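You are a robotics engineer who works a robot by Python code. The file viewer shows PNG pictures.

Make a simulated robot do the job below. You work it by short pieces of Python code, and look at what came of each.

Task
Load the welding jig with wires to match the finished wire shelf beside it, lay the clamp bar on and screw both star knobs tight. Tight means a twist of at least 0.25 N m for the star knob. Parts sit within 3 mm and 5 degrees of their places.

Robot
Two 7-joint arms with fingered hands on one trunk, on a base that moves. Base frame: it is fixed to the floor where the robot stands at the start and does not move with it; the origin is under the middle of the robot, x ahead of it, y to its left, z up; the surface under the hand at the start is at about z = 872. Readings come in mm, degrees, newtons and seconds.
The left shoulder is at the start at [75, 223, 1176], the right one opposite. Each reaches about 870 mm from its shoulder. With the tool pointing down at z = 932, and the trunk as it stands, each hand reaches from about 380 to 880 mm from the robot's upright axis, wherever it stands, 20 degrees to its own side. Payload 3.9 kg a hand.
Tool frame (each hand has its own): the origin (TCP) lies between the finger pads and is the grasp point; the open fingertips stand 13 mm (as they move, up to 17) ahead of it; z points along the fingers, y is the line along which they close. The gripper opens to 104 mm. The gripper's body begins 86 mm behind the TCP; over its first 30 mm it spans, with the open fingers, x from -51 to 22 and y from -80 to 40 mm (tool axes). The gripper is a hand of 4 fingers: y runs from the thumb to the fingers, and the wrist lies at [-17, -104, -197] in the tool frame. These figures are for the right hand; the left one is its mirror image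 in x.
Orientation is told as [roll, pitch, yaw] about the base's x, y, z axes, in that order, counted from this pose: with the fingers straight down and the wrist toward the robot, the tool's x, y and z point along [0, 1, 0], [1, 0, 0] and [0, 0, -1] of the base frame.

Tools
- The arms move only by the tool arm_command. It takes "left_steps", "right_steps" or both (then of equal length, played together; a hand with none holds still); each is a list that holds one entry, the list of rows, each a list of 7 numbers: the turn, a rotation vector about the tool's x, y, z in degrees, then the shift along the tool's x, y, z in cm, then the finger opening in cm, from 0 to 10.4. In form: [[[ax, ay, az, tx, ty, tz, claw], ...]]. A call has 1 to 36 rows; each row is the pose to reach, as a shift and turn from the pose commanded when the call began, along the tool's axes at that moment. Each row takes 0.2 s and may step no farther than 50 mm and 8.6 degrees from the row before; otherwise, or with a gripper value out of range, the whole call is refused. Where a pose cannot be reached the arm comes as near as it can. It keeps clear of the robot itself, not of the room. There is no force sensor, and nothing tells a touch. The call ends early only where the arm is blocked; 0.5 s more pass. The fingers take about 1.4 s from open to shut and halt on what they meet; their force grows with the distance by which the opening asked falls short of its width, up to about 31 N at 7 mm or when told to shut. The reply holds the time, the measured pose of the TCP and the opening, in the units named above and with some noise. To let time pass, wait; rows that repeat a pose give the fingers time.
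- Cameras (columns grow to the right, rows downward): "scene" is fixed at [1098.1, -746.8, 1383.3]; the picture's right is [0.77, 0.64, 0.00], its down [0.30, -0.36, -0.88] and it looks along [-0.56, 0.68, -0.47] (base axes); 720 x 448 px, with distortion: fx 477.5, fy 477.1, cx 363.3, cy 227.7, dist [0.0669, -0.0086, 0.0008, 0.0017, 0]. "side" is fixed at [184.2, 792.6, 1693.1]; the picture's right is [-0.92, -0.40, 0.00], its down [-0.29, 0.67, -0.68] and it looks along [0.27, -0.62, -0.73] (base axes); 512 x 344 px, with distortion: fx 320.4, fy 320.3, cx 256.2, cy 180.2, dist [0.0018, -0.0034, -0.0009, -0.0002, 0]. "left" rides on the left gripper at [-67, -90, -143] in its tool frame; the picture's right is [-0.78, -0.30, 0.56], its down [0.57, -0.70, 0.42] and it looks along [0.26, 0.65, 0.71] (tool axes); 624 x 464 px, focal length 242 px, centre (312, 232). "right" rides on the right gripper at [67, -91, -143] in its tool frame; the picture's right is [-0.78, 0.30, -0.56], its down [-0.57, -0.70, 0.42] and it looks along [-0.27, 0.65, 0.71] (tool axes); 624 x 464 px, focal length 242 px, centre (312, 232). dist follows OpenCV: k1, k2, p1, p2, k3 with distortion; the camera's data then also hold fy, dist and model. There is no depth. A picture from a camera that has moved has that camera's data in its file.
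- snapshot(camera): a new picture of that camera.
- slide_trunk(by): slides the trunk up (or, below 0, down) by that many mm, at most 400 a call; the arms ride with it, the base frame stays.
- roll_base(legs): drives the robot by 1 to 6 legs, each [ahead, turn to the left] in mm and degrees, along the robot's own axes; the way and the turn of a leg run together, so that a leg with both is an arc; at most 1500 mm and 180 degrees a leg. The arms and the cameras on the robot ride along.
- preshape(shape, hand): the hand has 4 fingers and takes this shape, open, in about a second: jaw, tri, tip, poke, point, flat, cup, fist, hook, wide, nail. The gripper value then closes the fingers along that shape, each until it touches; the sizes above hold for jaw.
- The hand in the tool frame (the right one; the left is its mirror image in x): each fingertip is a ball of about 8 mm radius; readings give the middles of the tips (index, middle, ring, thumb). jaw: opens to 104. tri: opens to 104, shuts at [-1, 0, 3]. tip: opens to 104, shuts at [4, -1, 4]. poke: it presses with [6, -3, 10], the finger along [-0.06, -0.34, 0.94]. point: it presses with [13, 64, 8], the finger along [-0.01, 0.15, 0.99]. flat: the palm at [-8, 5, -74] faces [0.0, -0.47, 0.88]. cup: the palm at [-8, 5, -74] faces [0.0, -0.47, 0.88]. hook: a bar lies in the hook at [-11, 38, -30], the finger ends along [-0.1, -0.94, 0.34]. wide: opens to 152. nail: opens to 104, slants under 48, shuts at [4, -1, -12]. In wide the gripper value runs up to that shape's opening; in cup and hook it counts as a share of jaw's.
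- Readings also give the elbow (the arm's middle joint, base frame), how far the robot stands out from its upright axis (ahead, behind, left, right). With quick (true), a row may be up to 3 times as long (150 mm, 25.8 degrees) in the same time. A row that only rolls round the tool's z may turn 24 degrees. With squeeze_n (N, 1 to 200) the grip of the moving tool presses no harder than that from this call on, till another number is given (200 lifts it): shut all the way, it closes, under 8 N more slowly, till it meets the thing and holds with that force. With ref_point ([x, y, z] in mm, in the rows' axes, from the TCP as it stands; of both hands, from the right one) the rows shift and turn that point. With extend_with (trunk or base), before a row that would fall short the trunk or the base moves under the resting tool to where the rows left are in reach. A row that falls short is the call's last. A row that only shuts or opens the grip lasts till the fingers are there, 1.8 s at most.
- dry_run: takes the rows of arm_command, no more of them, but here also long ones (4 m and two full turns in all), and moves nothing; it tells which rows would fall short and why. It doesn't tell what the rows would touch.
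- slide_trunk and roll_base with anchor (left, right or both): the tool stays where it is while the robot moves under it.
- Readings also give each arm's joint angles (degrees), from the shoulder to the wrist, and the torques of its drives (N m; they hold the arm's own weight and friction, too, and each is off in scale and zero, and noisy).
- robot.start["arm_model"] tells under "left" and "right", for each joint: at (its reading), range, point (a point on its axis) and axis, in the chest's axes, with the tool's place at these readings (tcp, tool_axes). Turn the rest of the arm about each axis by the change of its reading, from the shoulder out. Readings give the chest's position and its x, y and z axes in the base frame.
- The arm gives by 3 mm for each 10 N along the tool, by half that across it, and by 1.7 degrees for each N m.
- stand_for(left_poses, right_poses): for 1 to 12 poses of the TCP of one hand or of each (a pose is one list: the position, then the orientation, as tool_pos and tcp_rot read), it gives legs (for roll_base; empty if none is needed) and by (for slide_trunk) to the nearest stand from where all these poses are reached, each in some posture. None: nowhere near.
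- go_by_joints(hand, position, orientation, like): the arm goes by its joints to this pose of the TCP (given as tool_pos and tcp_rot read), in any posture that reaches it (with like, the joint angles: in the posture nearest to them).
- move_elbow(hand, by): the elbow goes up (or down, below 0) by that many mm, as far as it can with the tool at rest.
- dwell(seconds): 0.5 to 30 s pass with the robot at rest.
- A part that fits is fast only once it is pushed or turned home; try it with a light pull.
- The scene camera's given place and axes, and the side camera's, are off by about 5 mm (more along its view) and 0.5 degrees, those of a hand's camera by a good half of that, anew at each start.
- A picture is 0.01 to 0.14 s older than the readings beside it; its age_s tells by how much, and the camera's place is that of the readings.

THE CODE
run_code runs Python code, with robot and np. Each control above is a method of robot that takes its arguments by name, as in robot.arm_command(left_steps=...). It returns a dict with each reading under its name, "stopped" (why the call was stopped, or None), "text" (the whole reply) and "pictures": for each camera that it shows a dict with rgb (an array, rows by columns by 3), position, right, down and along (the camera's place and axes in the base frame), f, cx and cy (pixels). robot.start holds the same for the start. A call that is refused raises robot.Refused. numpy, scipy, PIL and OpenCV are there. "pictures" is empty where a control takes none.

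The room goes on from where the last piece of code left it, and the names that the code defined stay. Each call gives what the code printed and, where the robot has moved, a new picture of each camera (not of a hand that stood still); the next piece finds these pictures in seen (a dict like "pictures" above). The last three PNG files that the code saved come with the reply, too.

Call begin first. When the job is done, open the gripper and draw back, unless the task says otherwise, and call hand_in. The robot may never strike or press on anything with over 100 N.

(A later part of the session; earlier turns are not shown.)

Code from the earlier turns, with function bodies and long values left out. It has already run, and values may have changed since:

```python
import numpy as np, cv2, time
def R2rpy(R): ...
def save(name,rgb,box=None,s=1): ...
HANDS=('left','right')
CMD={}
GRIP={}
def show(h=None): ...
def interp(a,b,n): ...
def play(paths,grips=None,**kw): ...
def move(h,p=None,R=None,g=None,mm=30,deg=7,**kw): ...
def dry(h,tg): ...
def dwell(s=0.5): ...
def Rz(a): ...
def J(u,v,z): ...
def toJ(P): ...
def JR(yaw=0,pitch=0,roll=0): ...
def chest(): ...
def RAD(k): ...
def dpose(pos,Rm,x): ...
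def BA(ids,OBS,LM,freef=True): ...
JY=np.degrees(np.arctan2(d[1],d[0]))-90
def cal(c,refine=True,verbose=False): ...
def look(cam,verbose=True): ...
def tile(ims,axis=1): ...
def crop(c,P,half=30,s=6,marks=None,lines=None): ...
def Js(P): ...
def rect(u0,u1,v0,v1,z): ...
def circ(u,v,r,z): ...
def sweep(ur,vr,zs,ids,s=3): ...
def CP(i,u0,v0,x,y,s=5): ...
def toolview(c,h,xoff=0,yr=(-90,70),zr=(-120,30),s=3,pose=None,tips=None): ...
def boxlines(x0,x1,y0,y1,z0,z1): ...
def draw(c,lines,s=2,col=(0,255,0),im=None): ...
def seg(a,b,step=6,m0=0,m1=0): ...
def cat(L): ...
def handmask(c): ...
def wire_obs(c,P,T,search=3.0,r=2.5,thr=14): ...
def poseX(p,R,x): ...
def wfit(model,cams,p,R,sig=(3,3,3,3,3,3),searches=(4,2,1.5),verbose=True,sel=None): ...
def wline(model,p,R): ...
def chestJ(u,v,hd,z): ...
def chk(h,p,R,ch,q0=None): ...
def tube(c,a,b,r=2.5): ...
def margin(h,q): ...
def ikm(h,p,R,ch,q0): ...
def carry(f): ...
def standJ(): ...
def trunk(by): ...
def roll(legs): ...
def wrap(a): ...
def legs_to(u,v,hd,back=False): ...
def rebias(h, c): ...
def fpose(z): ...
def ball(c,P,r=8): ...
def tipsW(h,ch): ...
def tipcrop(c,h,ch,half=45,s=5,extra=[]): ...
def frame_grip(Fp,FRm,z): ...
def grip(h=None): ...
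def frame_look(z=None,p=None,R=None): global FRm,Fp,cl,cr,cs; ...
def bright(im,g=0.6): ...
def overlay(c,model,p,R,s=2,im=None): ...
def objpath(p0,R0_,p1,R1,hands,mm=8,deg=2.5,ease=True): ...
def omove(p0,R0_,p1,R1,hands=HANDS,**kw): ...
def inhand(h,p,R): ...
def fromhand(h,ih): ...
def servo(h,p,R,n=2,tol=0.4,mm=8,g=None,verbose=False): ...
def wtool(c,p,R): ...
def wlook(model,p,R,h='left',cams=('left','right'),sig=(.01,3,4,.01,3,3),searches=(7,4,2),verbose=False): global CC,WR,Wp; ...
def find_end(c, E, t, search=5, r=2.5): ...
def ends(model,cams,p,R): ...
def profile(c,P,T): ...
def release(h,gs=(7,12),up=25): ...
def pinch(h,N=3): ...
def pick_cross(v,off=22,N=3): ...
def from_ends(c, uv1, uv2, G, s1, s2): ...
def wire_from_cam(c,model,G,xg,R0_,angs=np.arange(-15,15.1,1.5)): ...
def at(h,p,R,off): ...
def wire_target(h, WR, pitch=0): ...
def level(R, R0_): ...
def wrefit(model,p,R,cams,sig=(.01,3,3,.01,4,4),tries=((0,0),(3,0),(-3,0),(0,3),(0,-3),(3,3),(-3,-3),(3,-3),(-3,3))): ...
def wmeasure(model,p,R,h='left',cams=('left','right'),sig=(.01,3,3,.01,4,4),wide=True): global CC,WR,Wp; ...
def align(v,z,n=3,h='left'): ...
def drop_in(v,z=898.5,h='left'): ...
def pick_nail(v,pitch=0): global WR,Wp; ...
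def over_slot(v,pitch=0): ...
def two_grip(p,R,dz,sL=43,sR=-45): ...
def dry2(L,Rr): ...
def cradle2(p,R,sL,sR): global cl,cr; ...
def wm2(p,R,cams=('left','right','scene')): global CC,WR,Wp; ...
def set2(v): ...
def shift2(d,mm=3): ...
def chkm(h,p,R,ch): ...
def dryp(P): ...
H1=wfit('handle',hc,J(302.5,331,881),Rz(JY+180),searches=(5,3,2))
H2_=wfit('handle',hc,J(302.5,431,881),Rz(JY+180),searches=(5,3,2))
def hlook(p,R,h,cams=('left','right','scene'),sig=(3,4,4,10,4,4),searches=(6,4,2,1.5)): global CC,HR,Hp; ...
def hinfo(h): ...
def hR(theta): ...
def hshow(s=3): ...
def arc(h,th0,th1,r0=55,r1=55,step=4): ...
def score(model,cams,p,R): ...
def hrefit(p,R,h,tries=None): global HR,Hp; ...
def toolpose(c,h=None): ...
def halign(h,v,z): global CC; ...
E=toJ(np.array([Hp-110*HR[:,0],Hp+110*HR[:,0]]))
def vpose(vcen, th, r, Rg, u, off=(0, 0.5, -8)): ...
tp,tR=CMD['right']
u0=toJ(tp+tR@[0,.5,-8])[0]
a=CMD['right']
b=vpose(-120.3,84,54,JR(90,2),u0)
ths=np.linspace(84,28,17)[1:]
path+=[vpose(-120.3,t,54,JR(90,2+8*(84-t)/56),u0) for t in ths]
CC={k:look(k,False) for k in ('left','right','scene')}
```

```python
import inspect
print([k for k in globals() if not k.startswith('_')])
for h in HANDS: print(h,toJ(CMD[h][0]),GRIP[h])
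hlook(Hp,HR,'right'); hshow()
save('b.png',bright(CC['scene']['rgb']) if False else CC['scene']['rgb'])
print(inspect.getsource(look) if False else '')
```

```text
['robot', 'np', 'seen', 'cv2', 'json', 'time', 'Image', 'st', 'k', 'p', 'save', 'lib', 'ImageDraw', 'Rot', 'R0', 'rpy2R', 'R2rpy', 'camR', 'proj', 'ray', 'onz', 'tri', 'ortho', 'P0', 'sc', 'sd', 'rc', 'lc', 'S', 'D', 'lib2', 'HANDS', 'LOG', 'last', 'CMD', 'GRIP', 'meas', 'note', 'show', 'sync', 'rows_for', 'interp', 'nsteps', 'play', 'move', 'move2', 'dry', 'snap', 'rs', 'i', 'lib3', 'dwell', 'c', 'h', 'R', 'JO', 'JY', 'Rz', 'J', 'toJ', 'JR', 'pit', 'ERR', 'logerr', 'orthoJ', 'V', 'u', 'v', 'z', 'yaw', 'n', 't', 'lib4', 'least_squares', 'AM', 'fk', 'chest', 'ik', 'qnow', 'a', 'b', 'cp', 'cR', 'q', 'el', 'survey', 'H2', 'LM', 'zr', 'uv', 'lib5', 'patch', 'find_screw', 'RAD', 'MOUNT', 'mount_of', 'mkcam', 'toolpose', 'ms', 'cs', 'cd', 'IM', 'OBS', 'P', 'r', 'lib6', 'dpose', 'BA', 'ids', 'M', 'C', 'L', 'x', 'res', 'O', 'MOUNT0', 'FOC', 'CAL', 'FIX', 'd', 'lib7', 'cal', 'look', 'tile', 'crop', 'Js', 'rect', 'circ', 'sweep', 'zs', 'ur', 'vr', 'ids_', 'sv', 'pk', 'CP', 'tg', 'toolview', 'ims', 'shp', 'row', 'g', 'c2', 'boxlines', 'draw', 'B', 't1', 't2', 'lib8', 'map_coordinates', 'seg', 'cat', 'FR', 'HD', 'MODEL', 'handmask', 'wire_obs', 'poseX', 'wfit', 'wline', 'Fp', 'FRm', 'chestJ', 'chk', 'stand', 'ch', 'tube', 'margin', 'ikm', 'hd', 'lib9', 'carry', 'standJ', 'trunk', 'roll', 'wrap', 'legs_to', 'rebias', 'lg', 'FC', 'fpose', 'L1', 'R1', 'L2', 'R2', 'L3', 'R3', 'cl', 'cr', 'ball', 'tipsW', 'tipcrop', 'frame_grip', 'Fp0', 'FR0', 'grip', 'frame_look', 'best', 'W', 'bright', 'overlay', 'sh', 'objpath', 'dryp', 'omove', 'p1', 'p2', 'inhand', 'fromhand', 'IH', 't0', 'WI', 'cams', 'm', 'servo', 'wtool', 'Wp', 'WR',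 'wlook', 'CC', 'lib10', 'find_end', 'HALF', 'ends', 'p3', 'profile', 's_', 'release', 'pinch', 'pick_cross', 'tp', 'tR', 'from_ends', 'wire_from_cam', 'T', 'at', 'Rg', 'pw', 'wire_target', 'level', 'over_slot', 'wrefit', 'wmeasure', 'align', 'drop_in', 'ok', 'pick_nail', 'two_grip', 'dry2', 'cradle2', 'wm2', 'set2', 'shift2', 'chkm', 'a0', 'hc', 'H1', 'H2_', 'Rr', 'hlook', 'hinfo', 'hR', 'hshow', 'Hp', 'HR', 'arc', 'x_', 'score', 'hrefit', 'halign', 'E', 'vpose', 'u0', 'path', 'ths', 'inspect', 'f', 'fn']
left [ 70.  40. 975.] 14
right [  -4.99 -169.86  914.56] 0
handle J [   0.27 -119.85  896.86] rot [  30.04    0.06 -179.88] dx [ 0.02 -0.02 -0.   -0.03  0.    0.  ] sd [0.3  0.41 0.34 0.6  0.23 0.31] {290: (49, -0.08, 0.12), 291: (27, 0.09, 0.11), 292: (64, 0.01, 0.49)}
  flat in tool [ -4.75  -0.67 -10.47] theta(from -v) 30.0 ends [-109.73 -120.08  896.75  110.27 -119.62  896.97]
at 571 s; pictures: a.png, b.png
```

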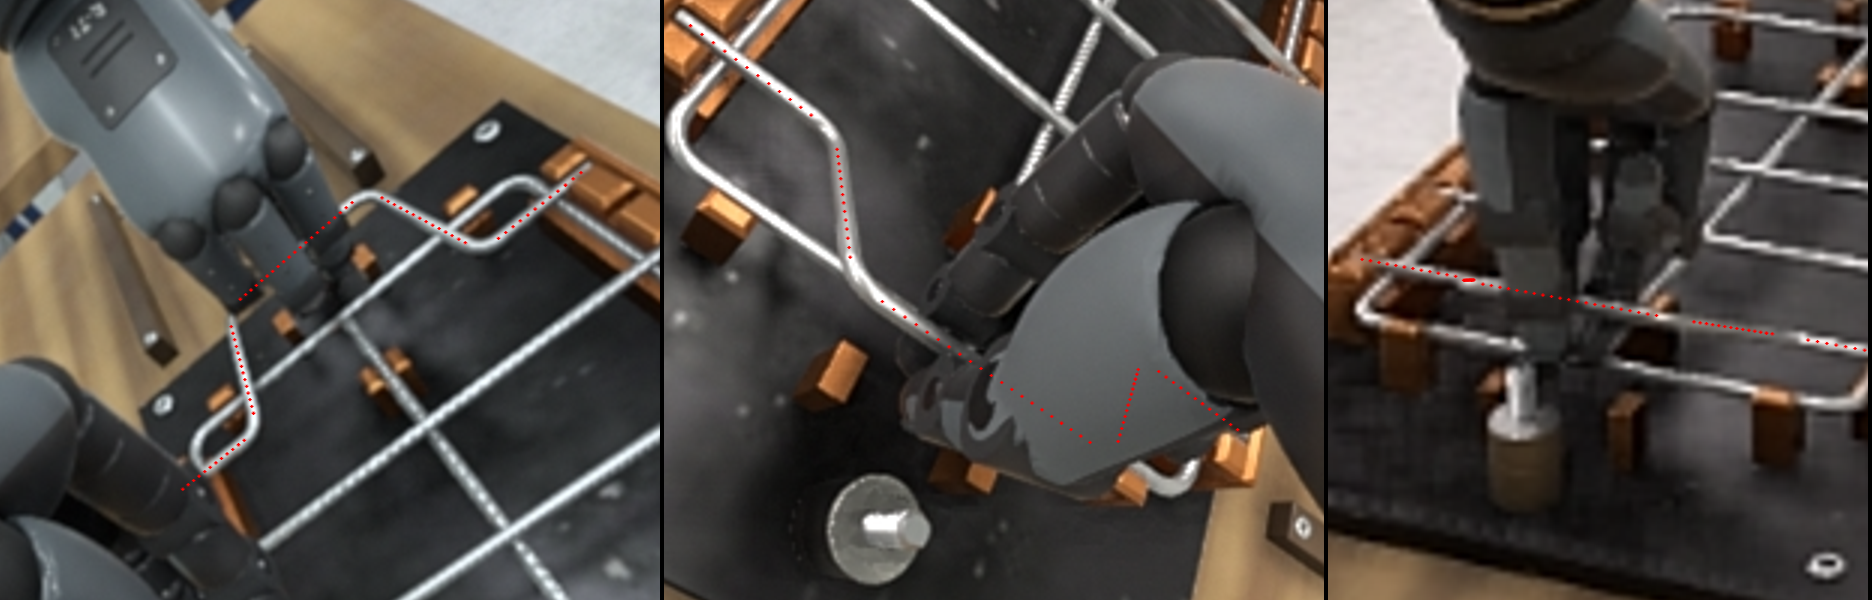

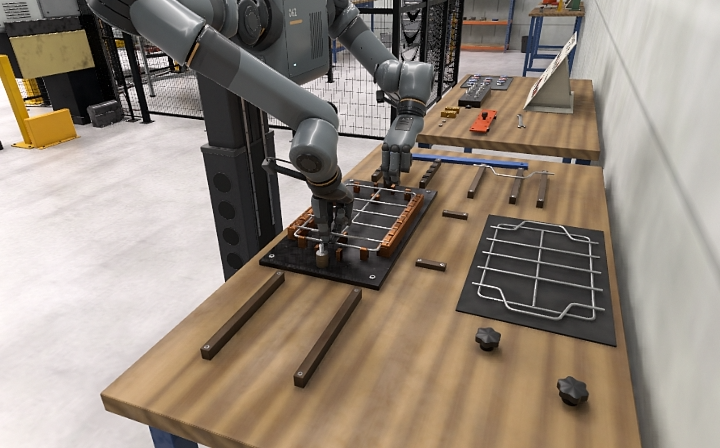

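```python
arc('right',30,26,55,55,step=1.5)
dwell(0.6)
for g in (4,8): play({'right':[CMD['right']]*4},{'right':g})
dwell(0.8)
CC={k:look(k,False) for k in ('left','right','scene')}
hrefit(J(0,-120,897),hR(10),'right',[(0,0,0,a,0,0) for a in (-15,-10,-5,0,5,10,15)]); hshow(); show()
```

```text
[np.int64(142), np.int64(141), np.int64(140), np.int64(139), np.int64(101), np.int64(90), np.int64(52)]
handle J [   0.16 -120.31  896.97] rot [  -0.      0.01 -179.93] dx [ 0.04 -0.02 -0.04 -0.    0.01 -0.  ] sd [0.27 0.33 0.35 0.6  0.23 0.28] {293: (53, -0.04, 0.14), 294: (31, 0.08, 0.19), 295: (64, -0.03, 0.27)}
  flat in tool [-4.81 -2.25 13.79] theta(from -v) -0.0 ends [-109.84 -120.45  896.94  110.16 -120.18  897.  ]
  ends (id,side,shift,contrast,w) [(293, 1, -0.05, 105, 1.1), (294, 1, -0.3, 121, 0.8), (295, 1, -0.45, 54, 1.7), (295, -1, -3.9, 46, 1.5)]
left pos [504.7  67.7 975.3] rot [0.2, 0.3, -71.0] w 13.3 q [ 42.5  15.6 -58.2 106.   53.  -71.  -10.7] elb [ 247.3  421.8 1094.9]
right pos [ 503.7 -157.1  909.9] rot [-0.1, 9.9, 108.8] w 6.0 q [  0.7 103.9 -33.8 122.5 117.6 -45.5 -81.6] elb [ 313.6 -358.  1347.9]
at 576 s; pictures: scene, right, side, a.png
```

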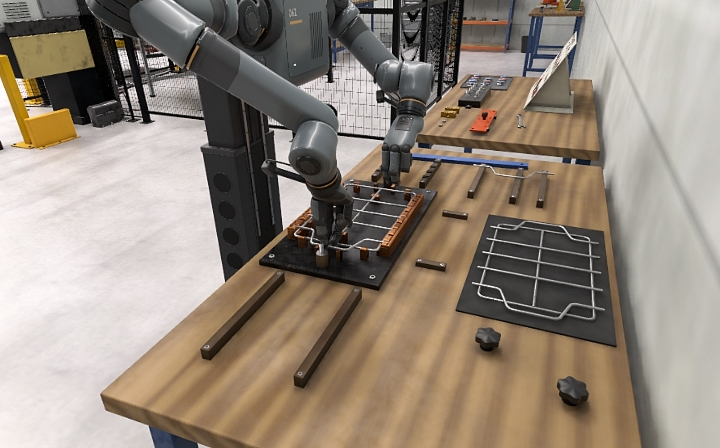

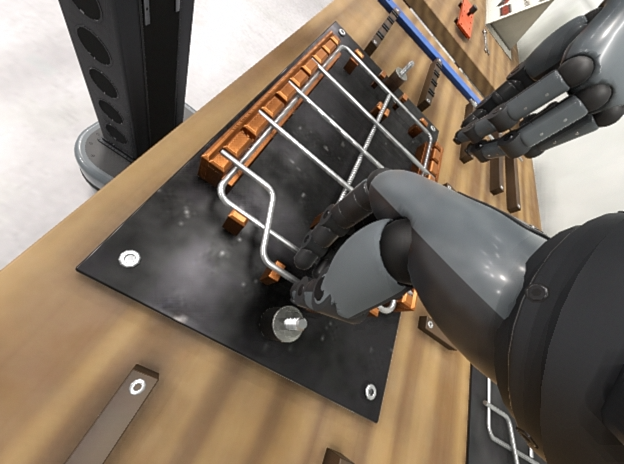

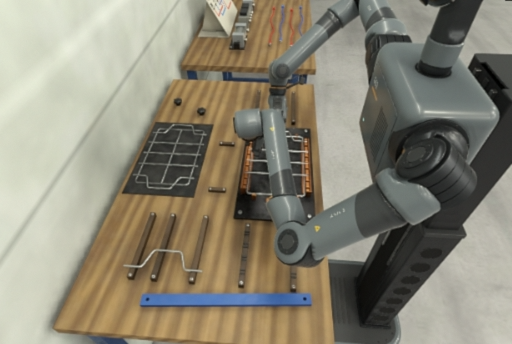

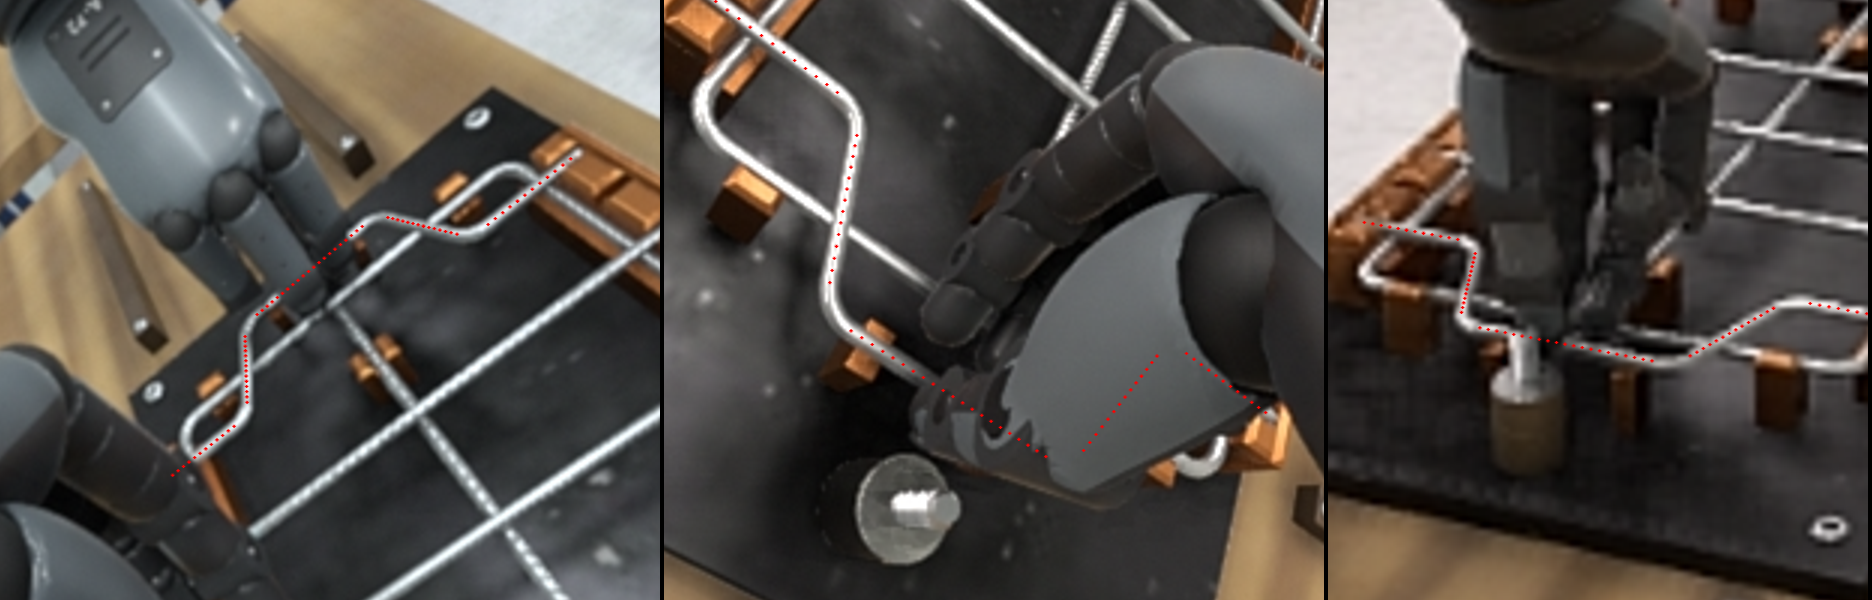

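```python
play({'right':[CMD['right']]*3},{'right':12})
move('right',CMD['right'][0]+[0,0,30],mm=5)
move('right',CMD['right'][0]+[0,0,45],mm=15)
dwell(0.6)
hlook(J(0,-120,897),hR(0),'right'); hshow(); show()
print(standJ(), toJ(H2_[0]) if isinstance(H2_,tuple) else H2_)
print(H1)
```

```text
handle J [   0.21 -120.21  897.01] rot [  0.05  -0.1  179.85] dx [ 0.21 -0.21  0.01 -0.05  0.1  -0.15] sd [0.28 0.26 0.37 0.55 0.24 0.26] {296: (65, -0.01, 0.21), 297: (41, 0.08, 0.1), 298: (69, -0.01, 0.28)}
  flat in tool [-5.55 11.24 88.48] theta(from -v) 0.1 ends [-109.78 -119.92  897.19  110.21 -120.51  896.82]
left pos [504.6  67.7 975.4] rot [0.2, 0.3, -71.0] w 13.3 q [ 42.5  15.6 -58.2 106.   53.  -71.  -10.7] elb [ 247.3  421.8 1094.9]
right pos [ 502.  -158.4  986.1] rot [-0.1, 10.0, 108.8] w 10.1 q [  4.7 119.7 -31.4 126.8 136.8 -46.4 -88.4] elb [ 298.7 -333.8 1426.4]
[-346.72  208.6     0.06] [300.53 430.33 881.92]
(array([629.72, 415.69, 881.55]), array([[-0.95,  0.32,  0.  ],
       [-0.32, -0.95, -0.  ],
       [ 0.  , -0.  ,  1.  ]]))
at 580 s; pictures: scene, right, side, a.png
```

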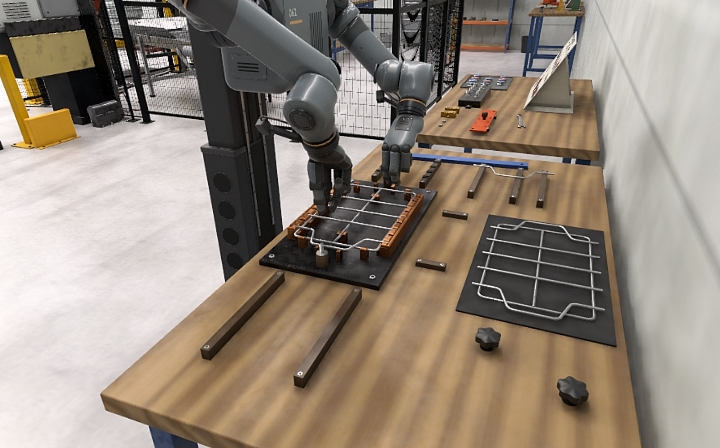

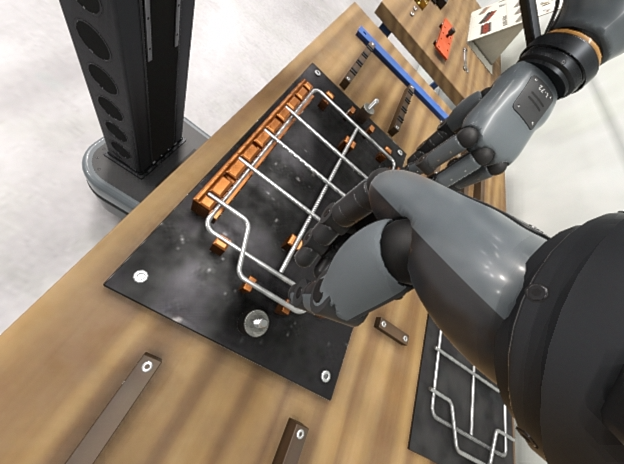

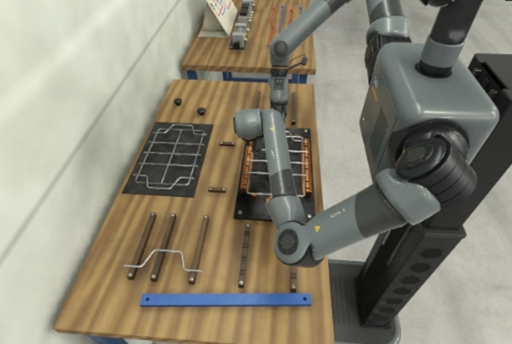

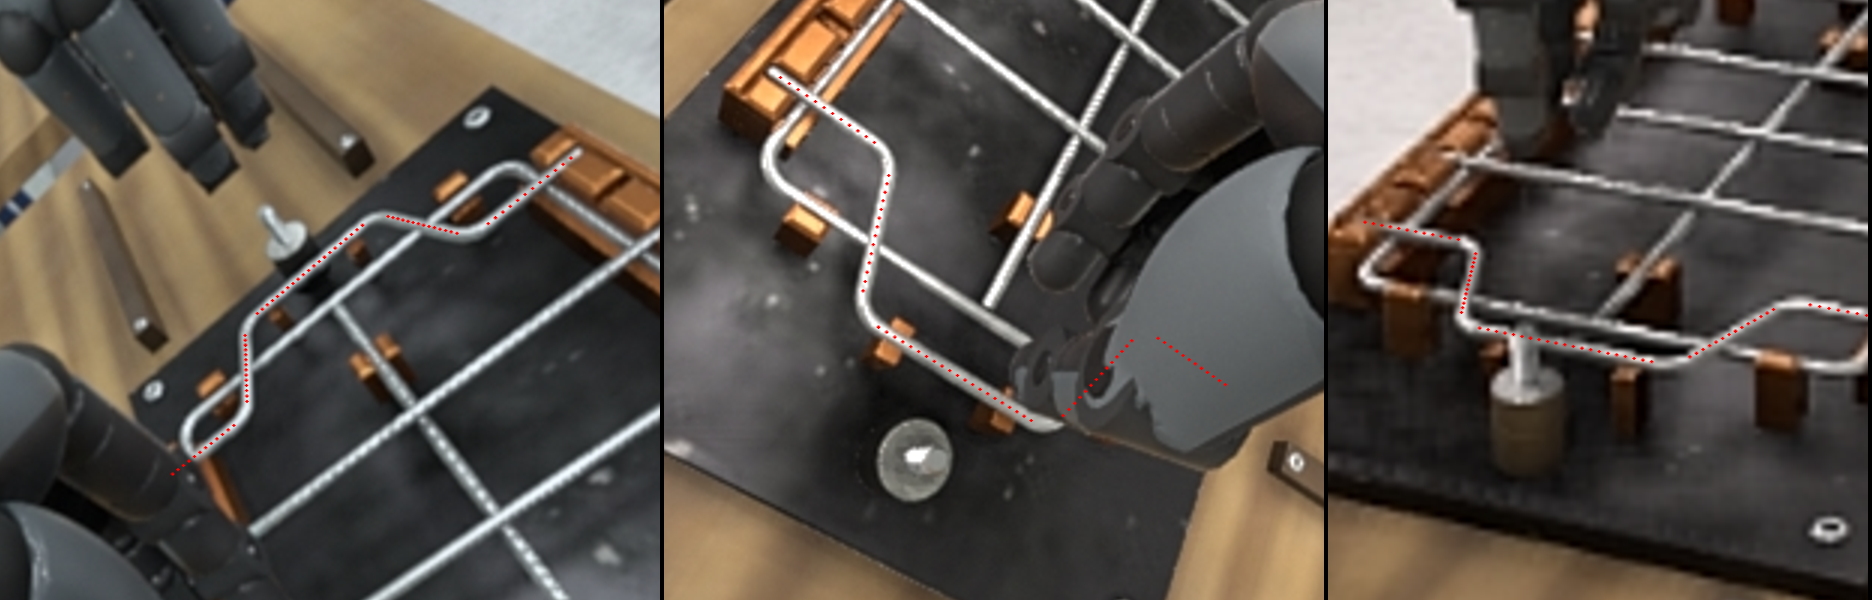

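```python
RL=JR(-90,0,0)
tg=[(J(70,40,1010),RL),(J(200,250,1010),RL),(J(290.5,375.3,960),RL),(J(290.5,375.3,875.3),RL),(J(299,430,945),RL),(J(299,430,1010),RL),(J(150,280,1010),RL),(J(-2,120,1010),RL),(J(-2,120,945),RL),(J(-2,170,910),JR(-90,10,0))]
print(dry('left',tg))
ch=chest() if callable(chest) else None
print(ch)
for p,R in tg: print(toJ(p),chkm('left',p,R,ch))
for p,R in [(J(200,180,1000),JR(70,0,0)),(J(230,200,980),JR(90,0,0)),(J(150,150,1000),JR(60,0,0)),(J(70,-40,975),JR(90,0,0))]: print(toJ(p),chkm('right',p,R,ch))
```

```text
every row is in reach
left fingertips at the last pose, as now bent (base frame): [[391.0, 151.0, 904.0], [409.0, 157.0, 904.0], [423.0, 173.0, 964.0], [389.0, 181.0, 910.0]]
(array([  56.5,   91. , 1294.5]), array([[ 0.95, -0.32,  0.  ],
       [ 0.32,  0.95, -0.  ],
       [-0.  ,  0.  ,  1.  ]]))
[  70.   40. 1010.] l m20 elbz1078
[ 200.  250. 1010.] l m20 elbz1113
[290.5 375.3 960. ] l m20 elbz1147
[290.5 375.3 875.3] l m20 elbz1135
[299. 430. 945.] l m20 elbz1158
[ 299.  430. 1010.] l m20 elbz1173
[ 150.  280. 1010.] l m20 elbz1101
[  -2.  120. 1010.] l m14 elbz1039
[ -2. 120. 945.] l m20 elbz1023
[ -2. 170. 910.] l m20 elbz1039
[ 200.  180. 1000.] r m20 elbz1089
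[230. 200. 980.] r m20 elbz1117
[ 150.  150. 1000.] r m20 elbz1065
[ 70. -40. 975.] r m20 elbz1105
at 580 s; pictures: scene, side
```

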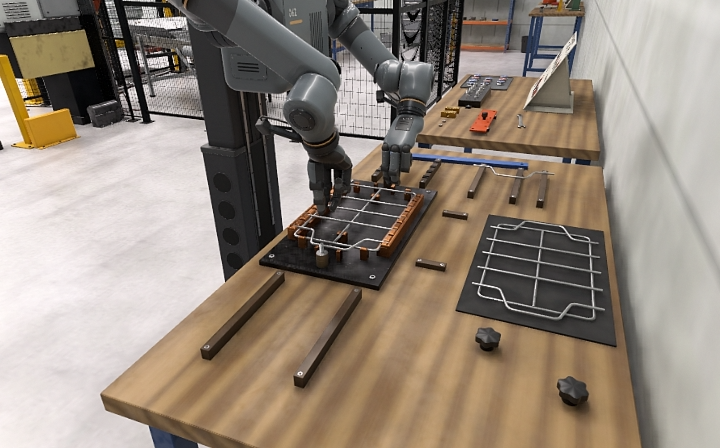

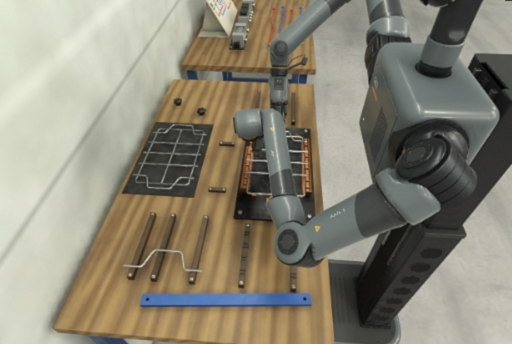

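```python
RL=JR(-90,0,0)
move('left',J(70,40,1000),RL,mm=20)
move('left',J(290.5,375.3,940),RL,mm=35)
print(dry('right',[(J(60,-100,1000),JR(90,0,0)),(J(150,50,1000),JR(90,0,0)),(J(240,230,960),JR(90,0,0))]))
move('right',J(60,-100,1000),JR(90,0,0),mm=25)
move('right',J(240,230,960),JR(90,0,0),mm=30)
dwell(0.8)
hlook(H2_[0],H2_[1],'left',cams=('left','right','scene','side')); 
CC.pop('side'); hshow(); show()
print(CC['left']['nob'],toJ(CC['left']['true'][0]),CC['right']['nob'],toJ(CC['right']['true'][0]))
```

```text
every row is in reach
right fingertips at the last pose, as now bent (base frame): [[592.0, 313.0, 955.0], [610.0, 319.0, 955.0], [635.0, 306.0, 1013.0], [609.0, 288.0, 956.0]]
handle J [300.38 430.65 882.18] rot [  0.17   0.03 179.94] dx [-0.15  0.32  0.26 -0.43 -0.13 -0.04] sd [0.27 0.21 0.46 0.75 0.29 0.16] {299: (60, 0.09, 0.12), 300: (20, 0.05, 0.3), 301: (62, 0.05, 0.45), 302: (73, -0.04, 0.2)}
  flat in tool [ 9.2  -0.93 59.  ] theta(from -v) 0.2 ends [190.38 430.77 882.12 410.38 430.54 882.23]
left pos [605.6 453.8 942.2] rot [0.1, 0.0, -71.3] w 13.3 q [ 48.   35.4 -34.3  66.4  87.  -79.7 -67.7] elb [ 237.4  516.2 1162.1]
right pos [604.2 301.6 959. ] rot [0.1, 0.2, 109.1] w 10.1 q [ 55.7  31.1 -54.8  82.   85.9 -64.1 -41.6] elb [ 471.   -89.6 1174.9]
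8 [291.05 374.78 941.33] 10 [239.38 229.69 958.62]
at 589 s; pictures: scene, right, left, side, a.png
```

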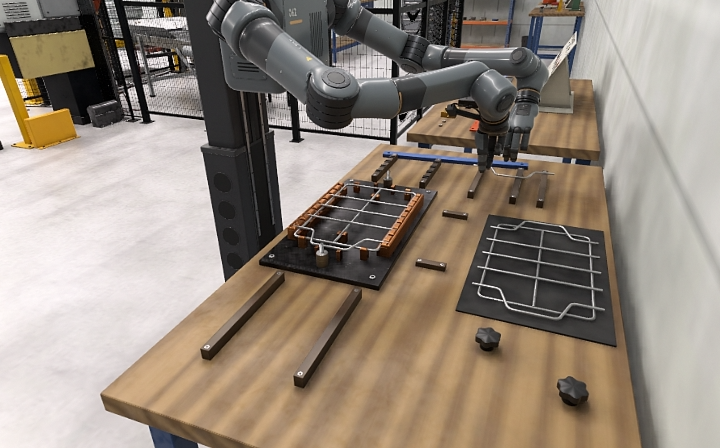

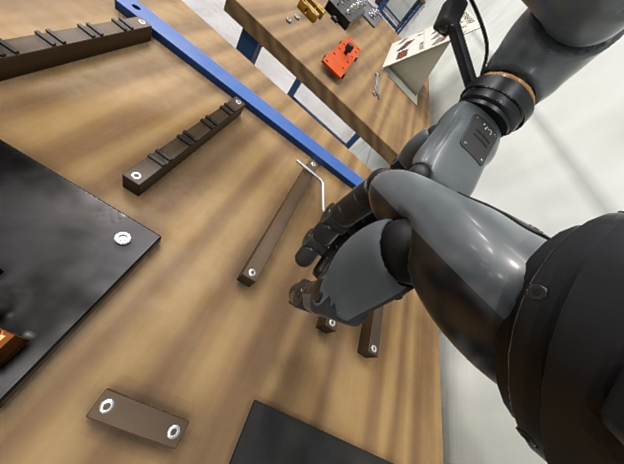

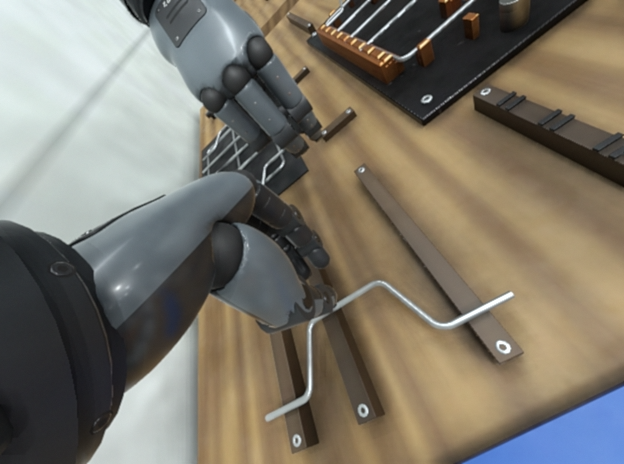

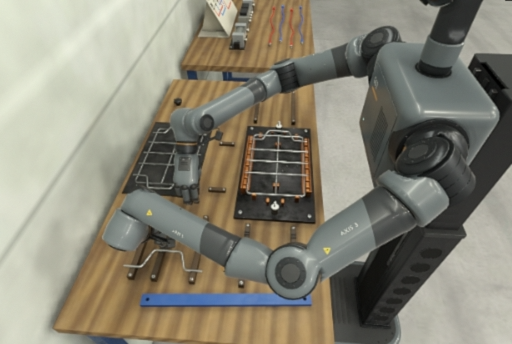

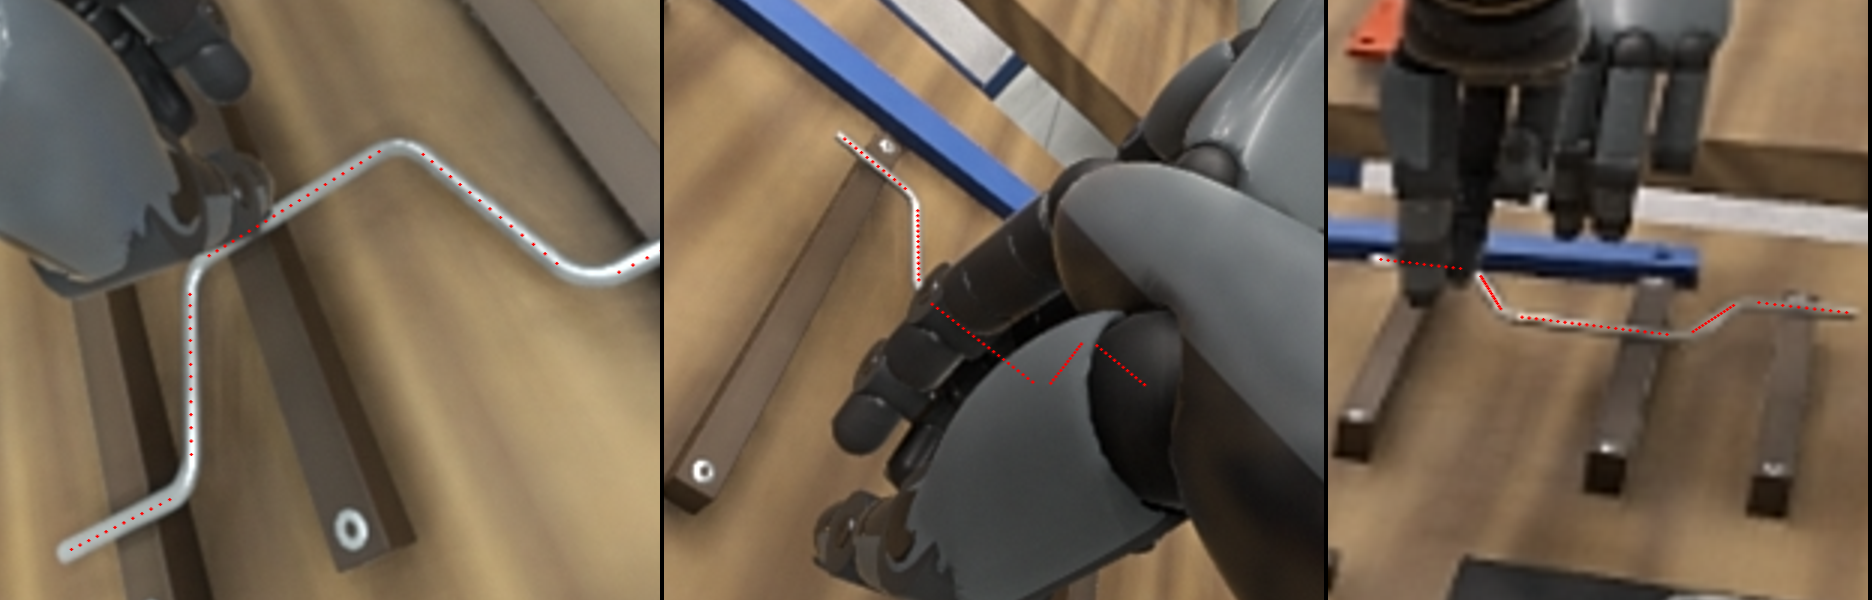

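```python
move('right',J(250,215,950),JR(50,0,0),mm=15,deg=6)
Hp0,HR0=Hp.copy(),HR.copy()
vf=toJ(Hp+55*HR[:,1])[1]; print(vf)
rebias('left',look('left',False))
c=servo('left',J(290.5,vf,897),RL,n=2,mm=10,g=14)
hlook(Hp0,HR0,'left'); hshow()
```

```text
375.65271074751536
servo left err J [-0.8   0.25 -0.84] rot [-0.06 -0.07 -0.03] screws 8
handle J [300.5  430.77 882.04] rot [ -0.06   0.17 179.95] dx [ 0.12  0.11 -0.14  0.23 -0.14  0.01] sd [0.27 0.23 0.45 0.81 0.27 0.16] {306: (51, -0.08, 0.12), 307: (38, -0.17, 0.3), 308: (45, 0.07, 0.68)}
  flat in tool [10.73  0.11 14.19] theta(from -v) -0.1 ends [190.5  430.86 881.72 410.5  430.67 882.36]
at 594 s; pictures: scene, right, left, side, a.png
```

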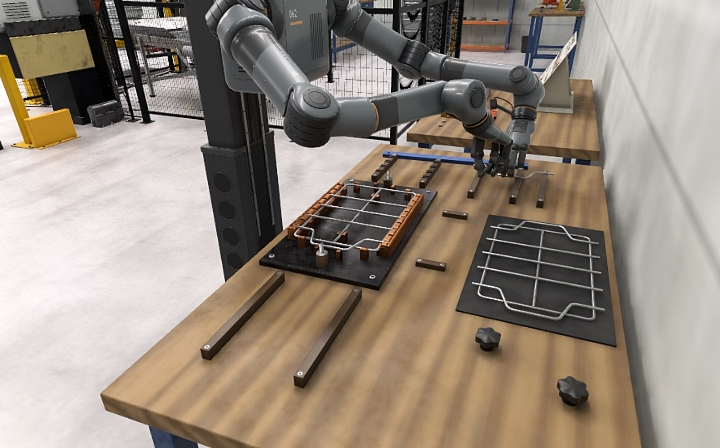

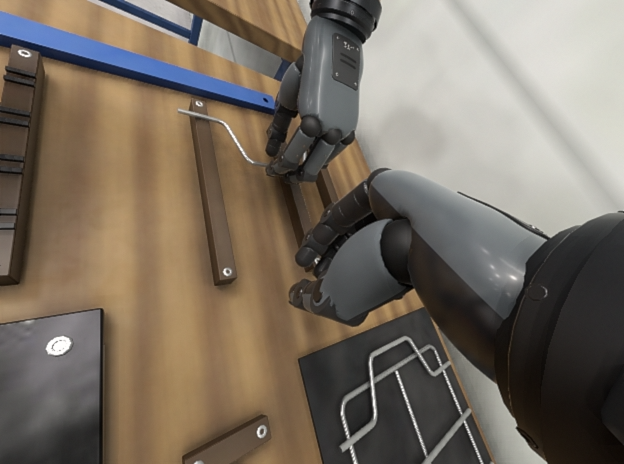

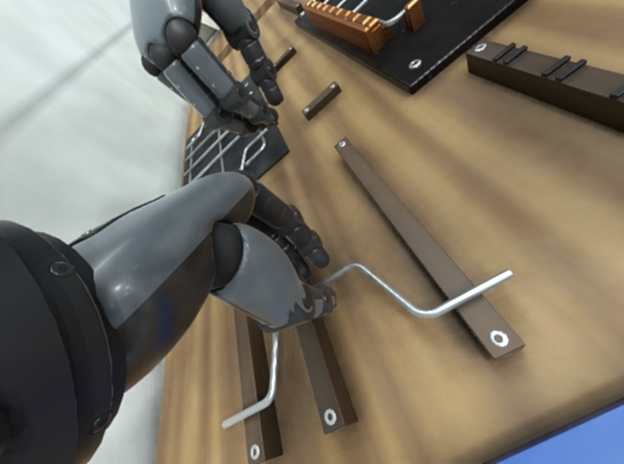

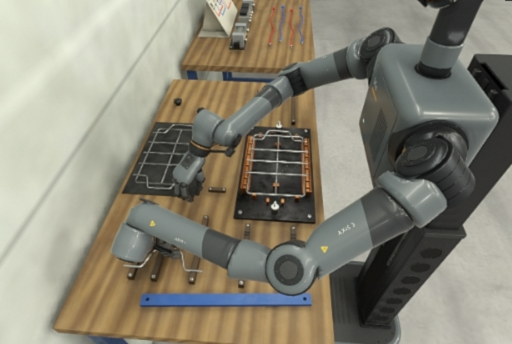

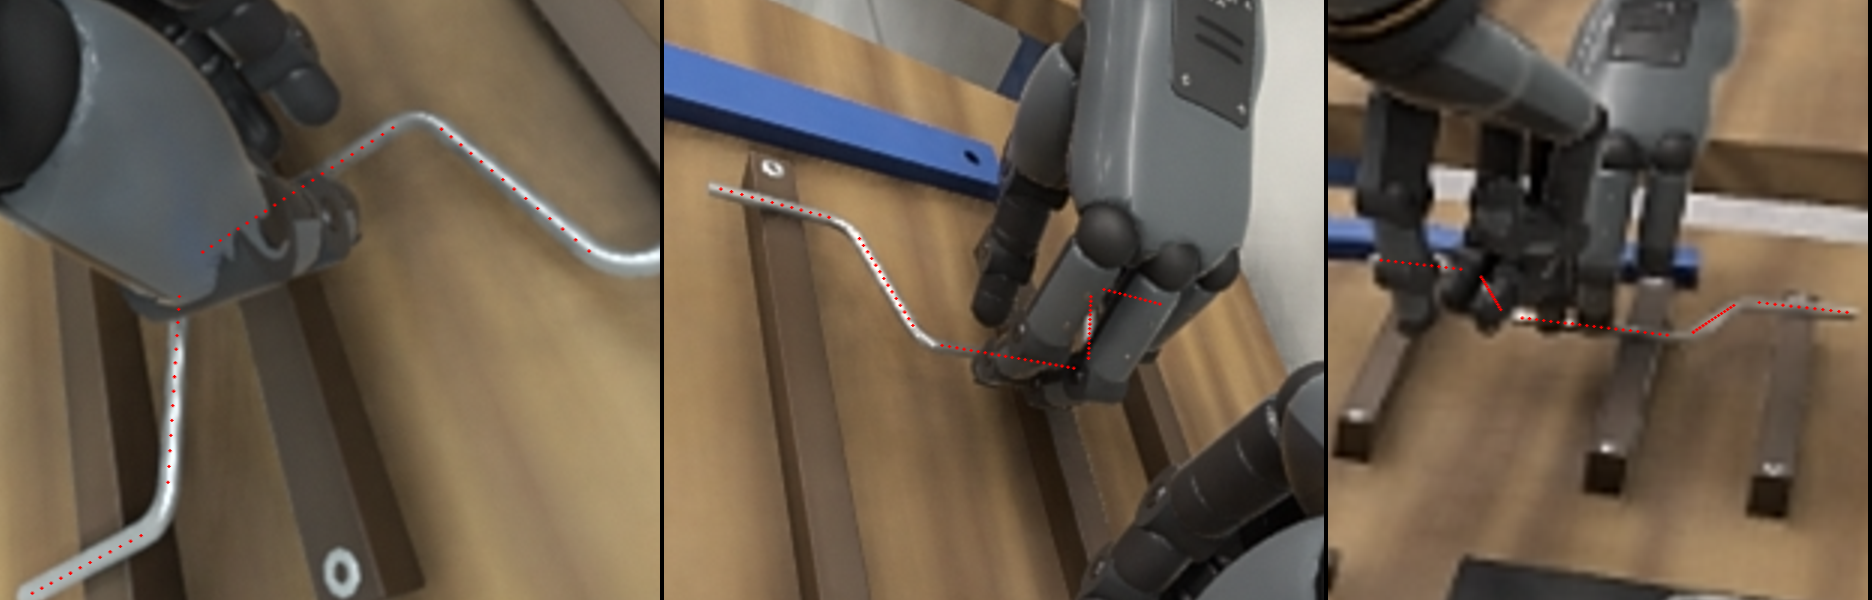

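```python
move('left',J(290.5,vf,876.3),RL,mm=4)
dwell(0.6); hlook(Hp,HR,'left')
tp,tR=CC['left']['true']; fl=tR.T@(Hp+55*HR[:,1]-tp); print(toJ(tp),fl)
assert abs(fl[1])<2 and -8.5<fl[2]<-4
play({'left':[CMD['left']]*3},{'left':6},squeeze_n=4)
play({'left':[CMD['left']]*6},{'left':0},squeeze_n=4)
dwell(0.8); hlook(Hp,HR,'left'); hshow(); show()
```

```text
handle J [300.49 430.68 882.24] rot [ -0.98   0.24 179.96] dx [-0.01 -0.08  0.2   0.92 -0.07  0.02] sd [0.26 0.24 0.44 0.89 0.27 0.16] {309: (47, -0.04, 0.09), 310: (36, -0.09, 0.2), 311: (41, 0.01, 0.64)}
  flat in tool [10.56 -0.09 -5.22] theta(from -v) -1.0 ends [190.49 430.76 881.78 410.49 430.61 882.71]
[289.91 375.6  876.07] [10.56 -0.09 -5.22]
handle J [300.36 429.84 882.21] rot [   1.11    0.16 -180.  ] dx [-0.14 -0.85 -0.03 -2.09  0.08  0.03] sd [0.27 0.24 0.44 0.87 0.27 0.16] {312: (47, -0.02, 0.08), 313: (33, -0.09, 0.19), 314: (45, -0.02, 0.7)}
  flat in tool [10.47  0.82 -7.24] theta(from -v) 1.1 ends [190.36 429.84 881.89 410.36 429.84 882.52]
left pos [604.1 455.  876. ] rot [0.1, 0.0, -71.3] w 0.0 q [ 47.3  30.3 -35.8  56.3  85.5 -75.5 -75.3] elb [ 249.2  491.9 1147.5]
right pos [618.2 292.6 948.4] rot [0.1, 0.0, 68.9] w 10.1 q [ 47.1  36.  -57.9  96.2  50.5 -54.6  13.8] elb [ 453.5 -133.6 1147.9]
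at 600 s; pictures: scene, left, side, a.png
```

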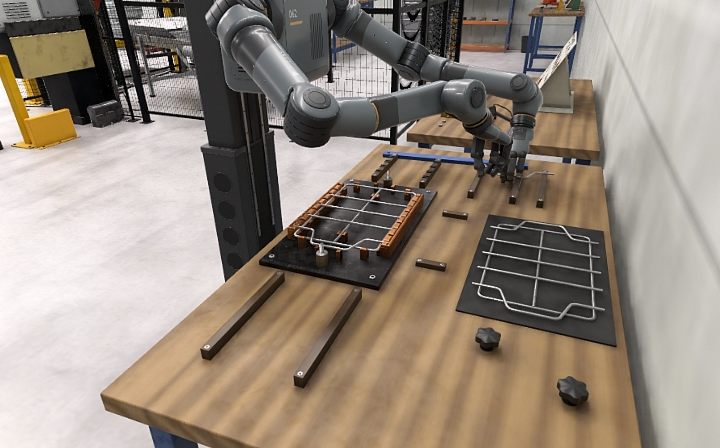

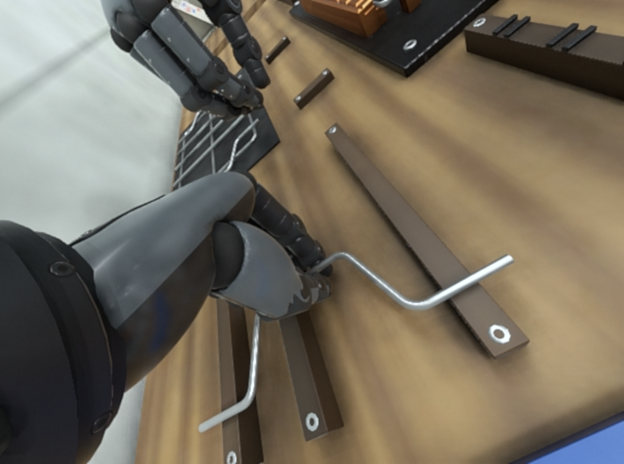

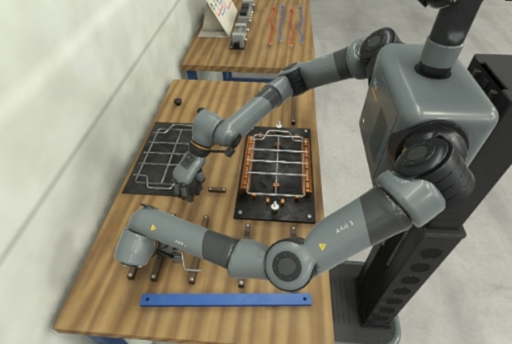

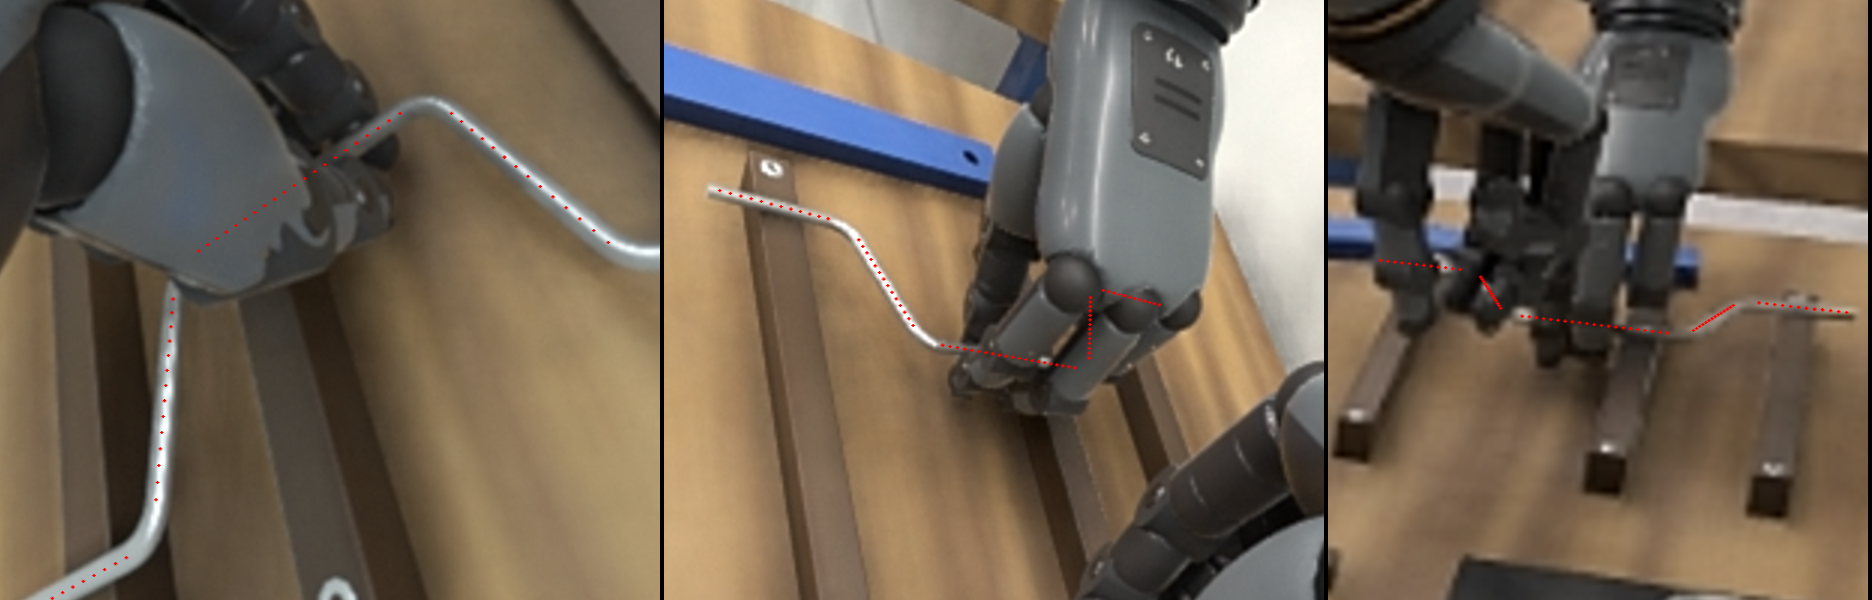

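```python
arc('left',1.6,72,55,54)
dwell(0.8)
hlook(Hp,hR(72),'left'); hrefit(Hp,HR,'left'); hshow(); show()
```

```text
handle J [300.58 428.28 882.03] rot [ 72.27   0.09 178.07] dx [ 0.22 -1.56 -0.18 -0.27 -0.08 -1.93] sd [0.38 0.25 0.36 1.01 0.23 0.16] {315: (36, -0.05, 0.13), 316: (39, -0.08, 0.32), 317: (17, 0.5, 0.6)}
  flat in tool [ 9.7   1.5  -8.72] theta(from -v) 72.3 ends [190.64 431.98 881.86 410.52 424.57 882.2 ]
[np.int64(87), np.int64(86), np.int64(86), np.int64(86), np.int64(86), np.int64(84), np.int64(83), np.int64(83), np.int64(83), np.int64(82), np.int64(82), np.int64(81), np.int64(81), np.int64(81), np.int64(79)]
handle J [300.59 428.27 882.03] rot [ 72.21   0.1  178.06] dx [-0.22 -0.03 -0.02  0.07  0.   -0.  ] sd [0.38 0.25 0.36 0.99 0.23 0.16] {315: (36, -0.06, 0.14), 316: (39, -0.02, 0.3), 317: (18, 0.47, 0.57)}
  flat in tool [ 9.7   1.56 -8.71] theta(from -v) 72.2 ends [190.65 431.99 881.84 410.53 424.55 882.22]
  ends (id,side,shift,contrast,w) [(315, 1, -0.3, 56, 0.8), (315, -1, 0.15, 59, 1.1), (316, 1, -1.4, 50, 0.9), (317, 1, 0.2, 79, 2.2), (317, -1, -1.25, 37, 2.1)]
left pos [593.3 491.  926.2] rot [0.1, 0.0, -71.3] w 0.0 q [ 47.2  37.1 -33.5  62.6  88.6 -80.3 -73.2] elb [ 230.4  523.6 1163.4]
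right pos [618.2 292.6 948.4] rot [0.1, 0.0, 68.9] w 10.1 q [ 47.   35.9 -58.   96.   50.4 -54.4  13.7] elb [ 452.  -133.5 1147.3]
at 605 s; pictures: scene, left, side, a.png
```

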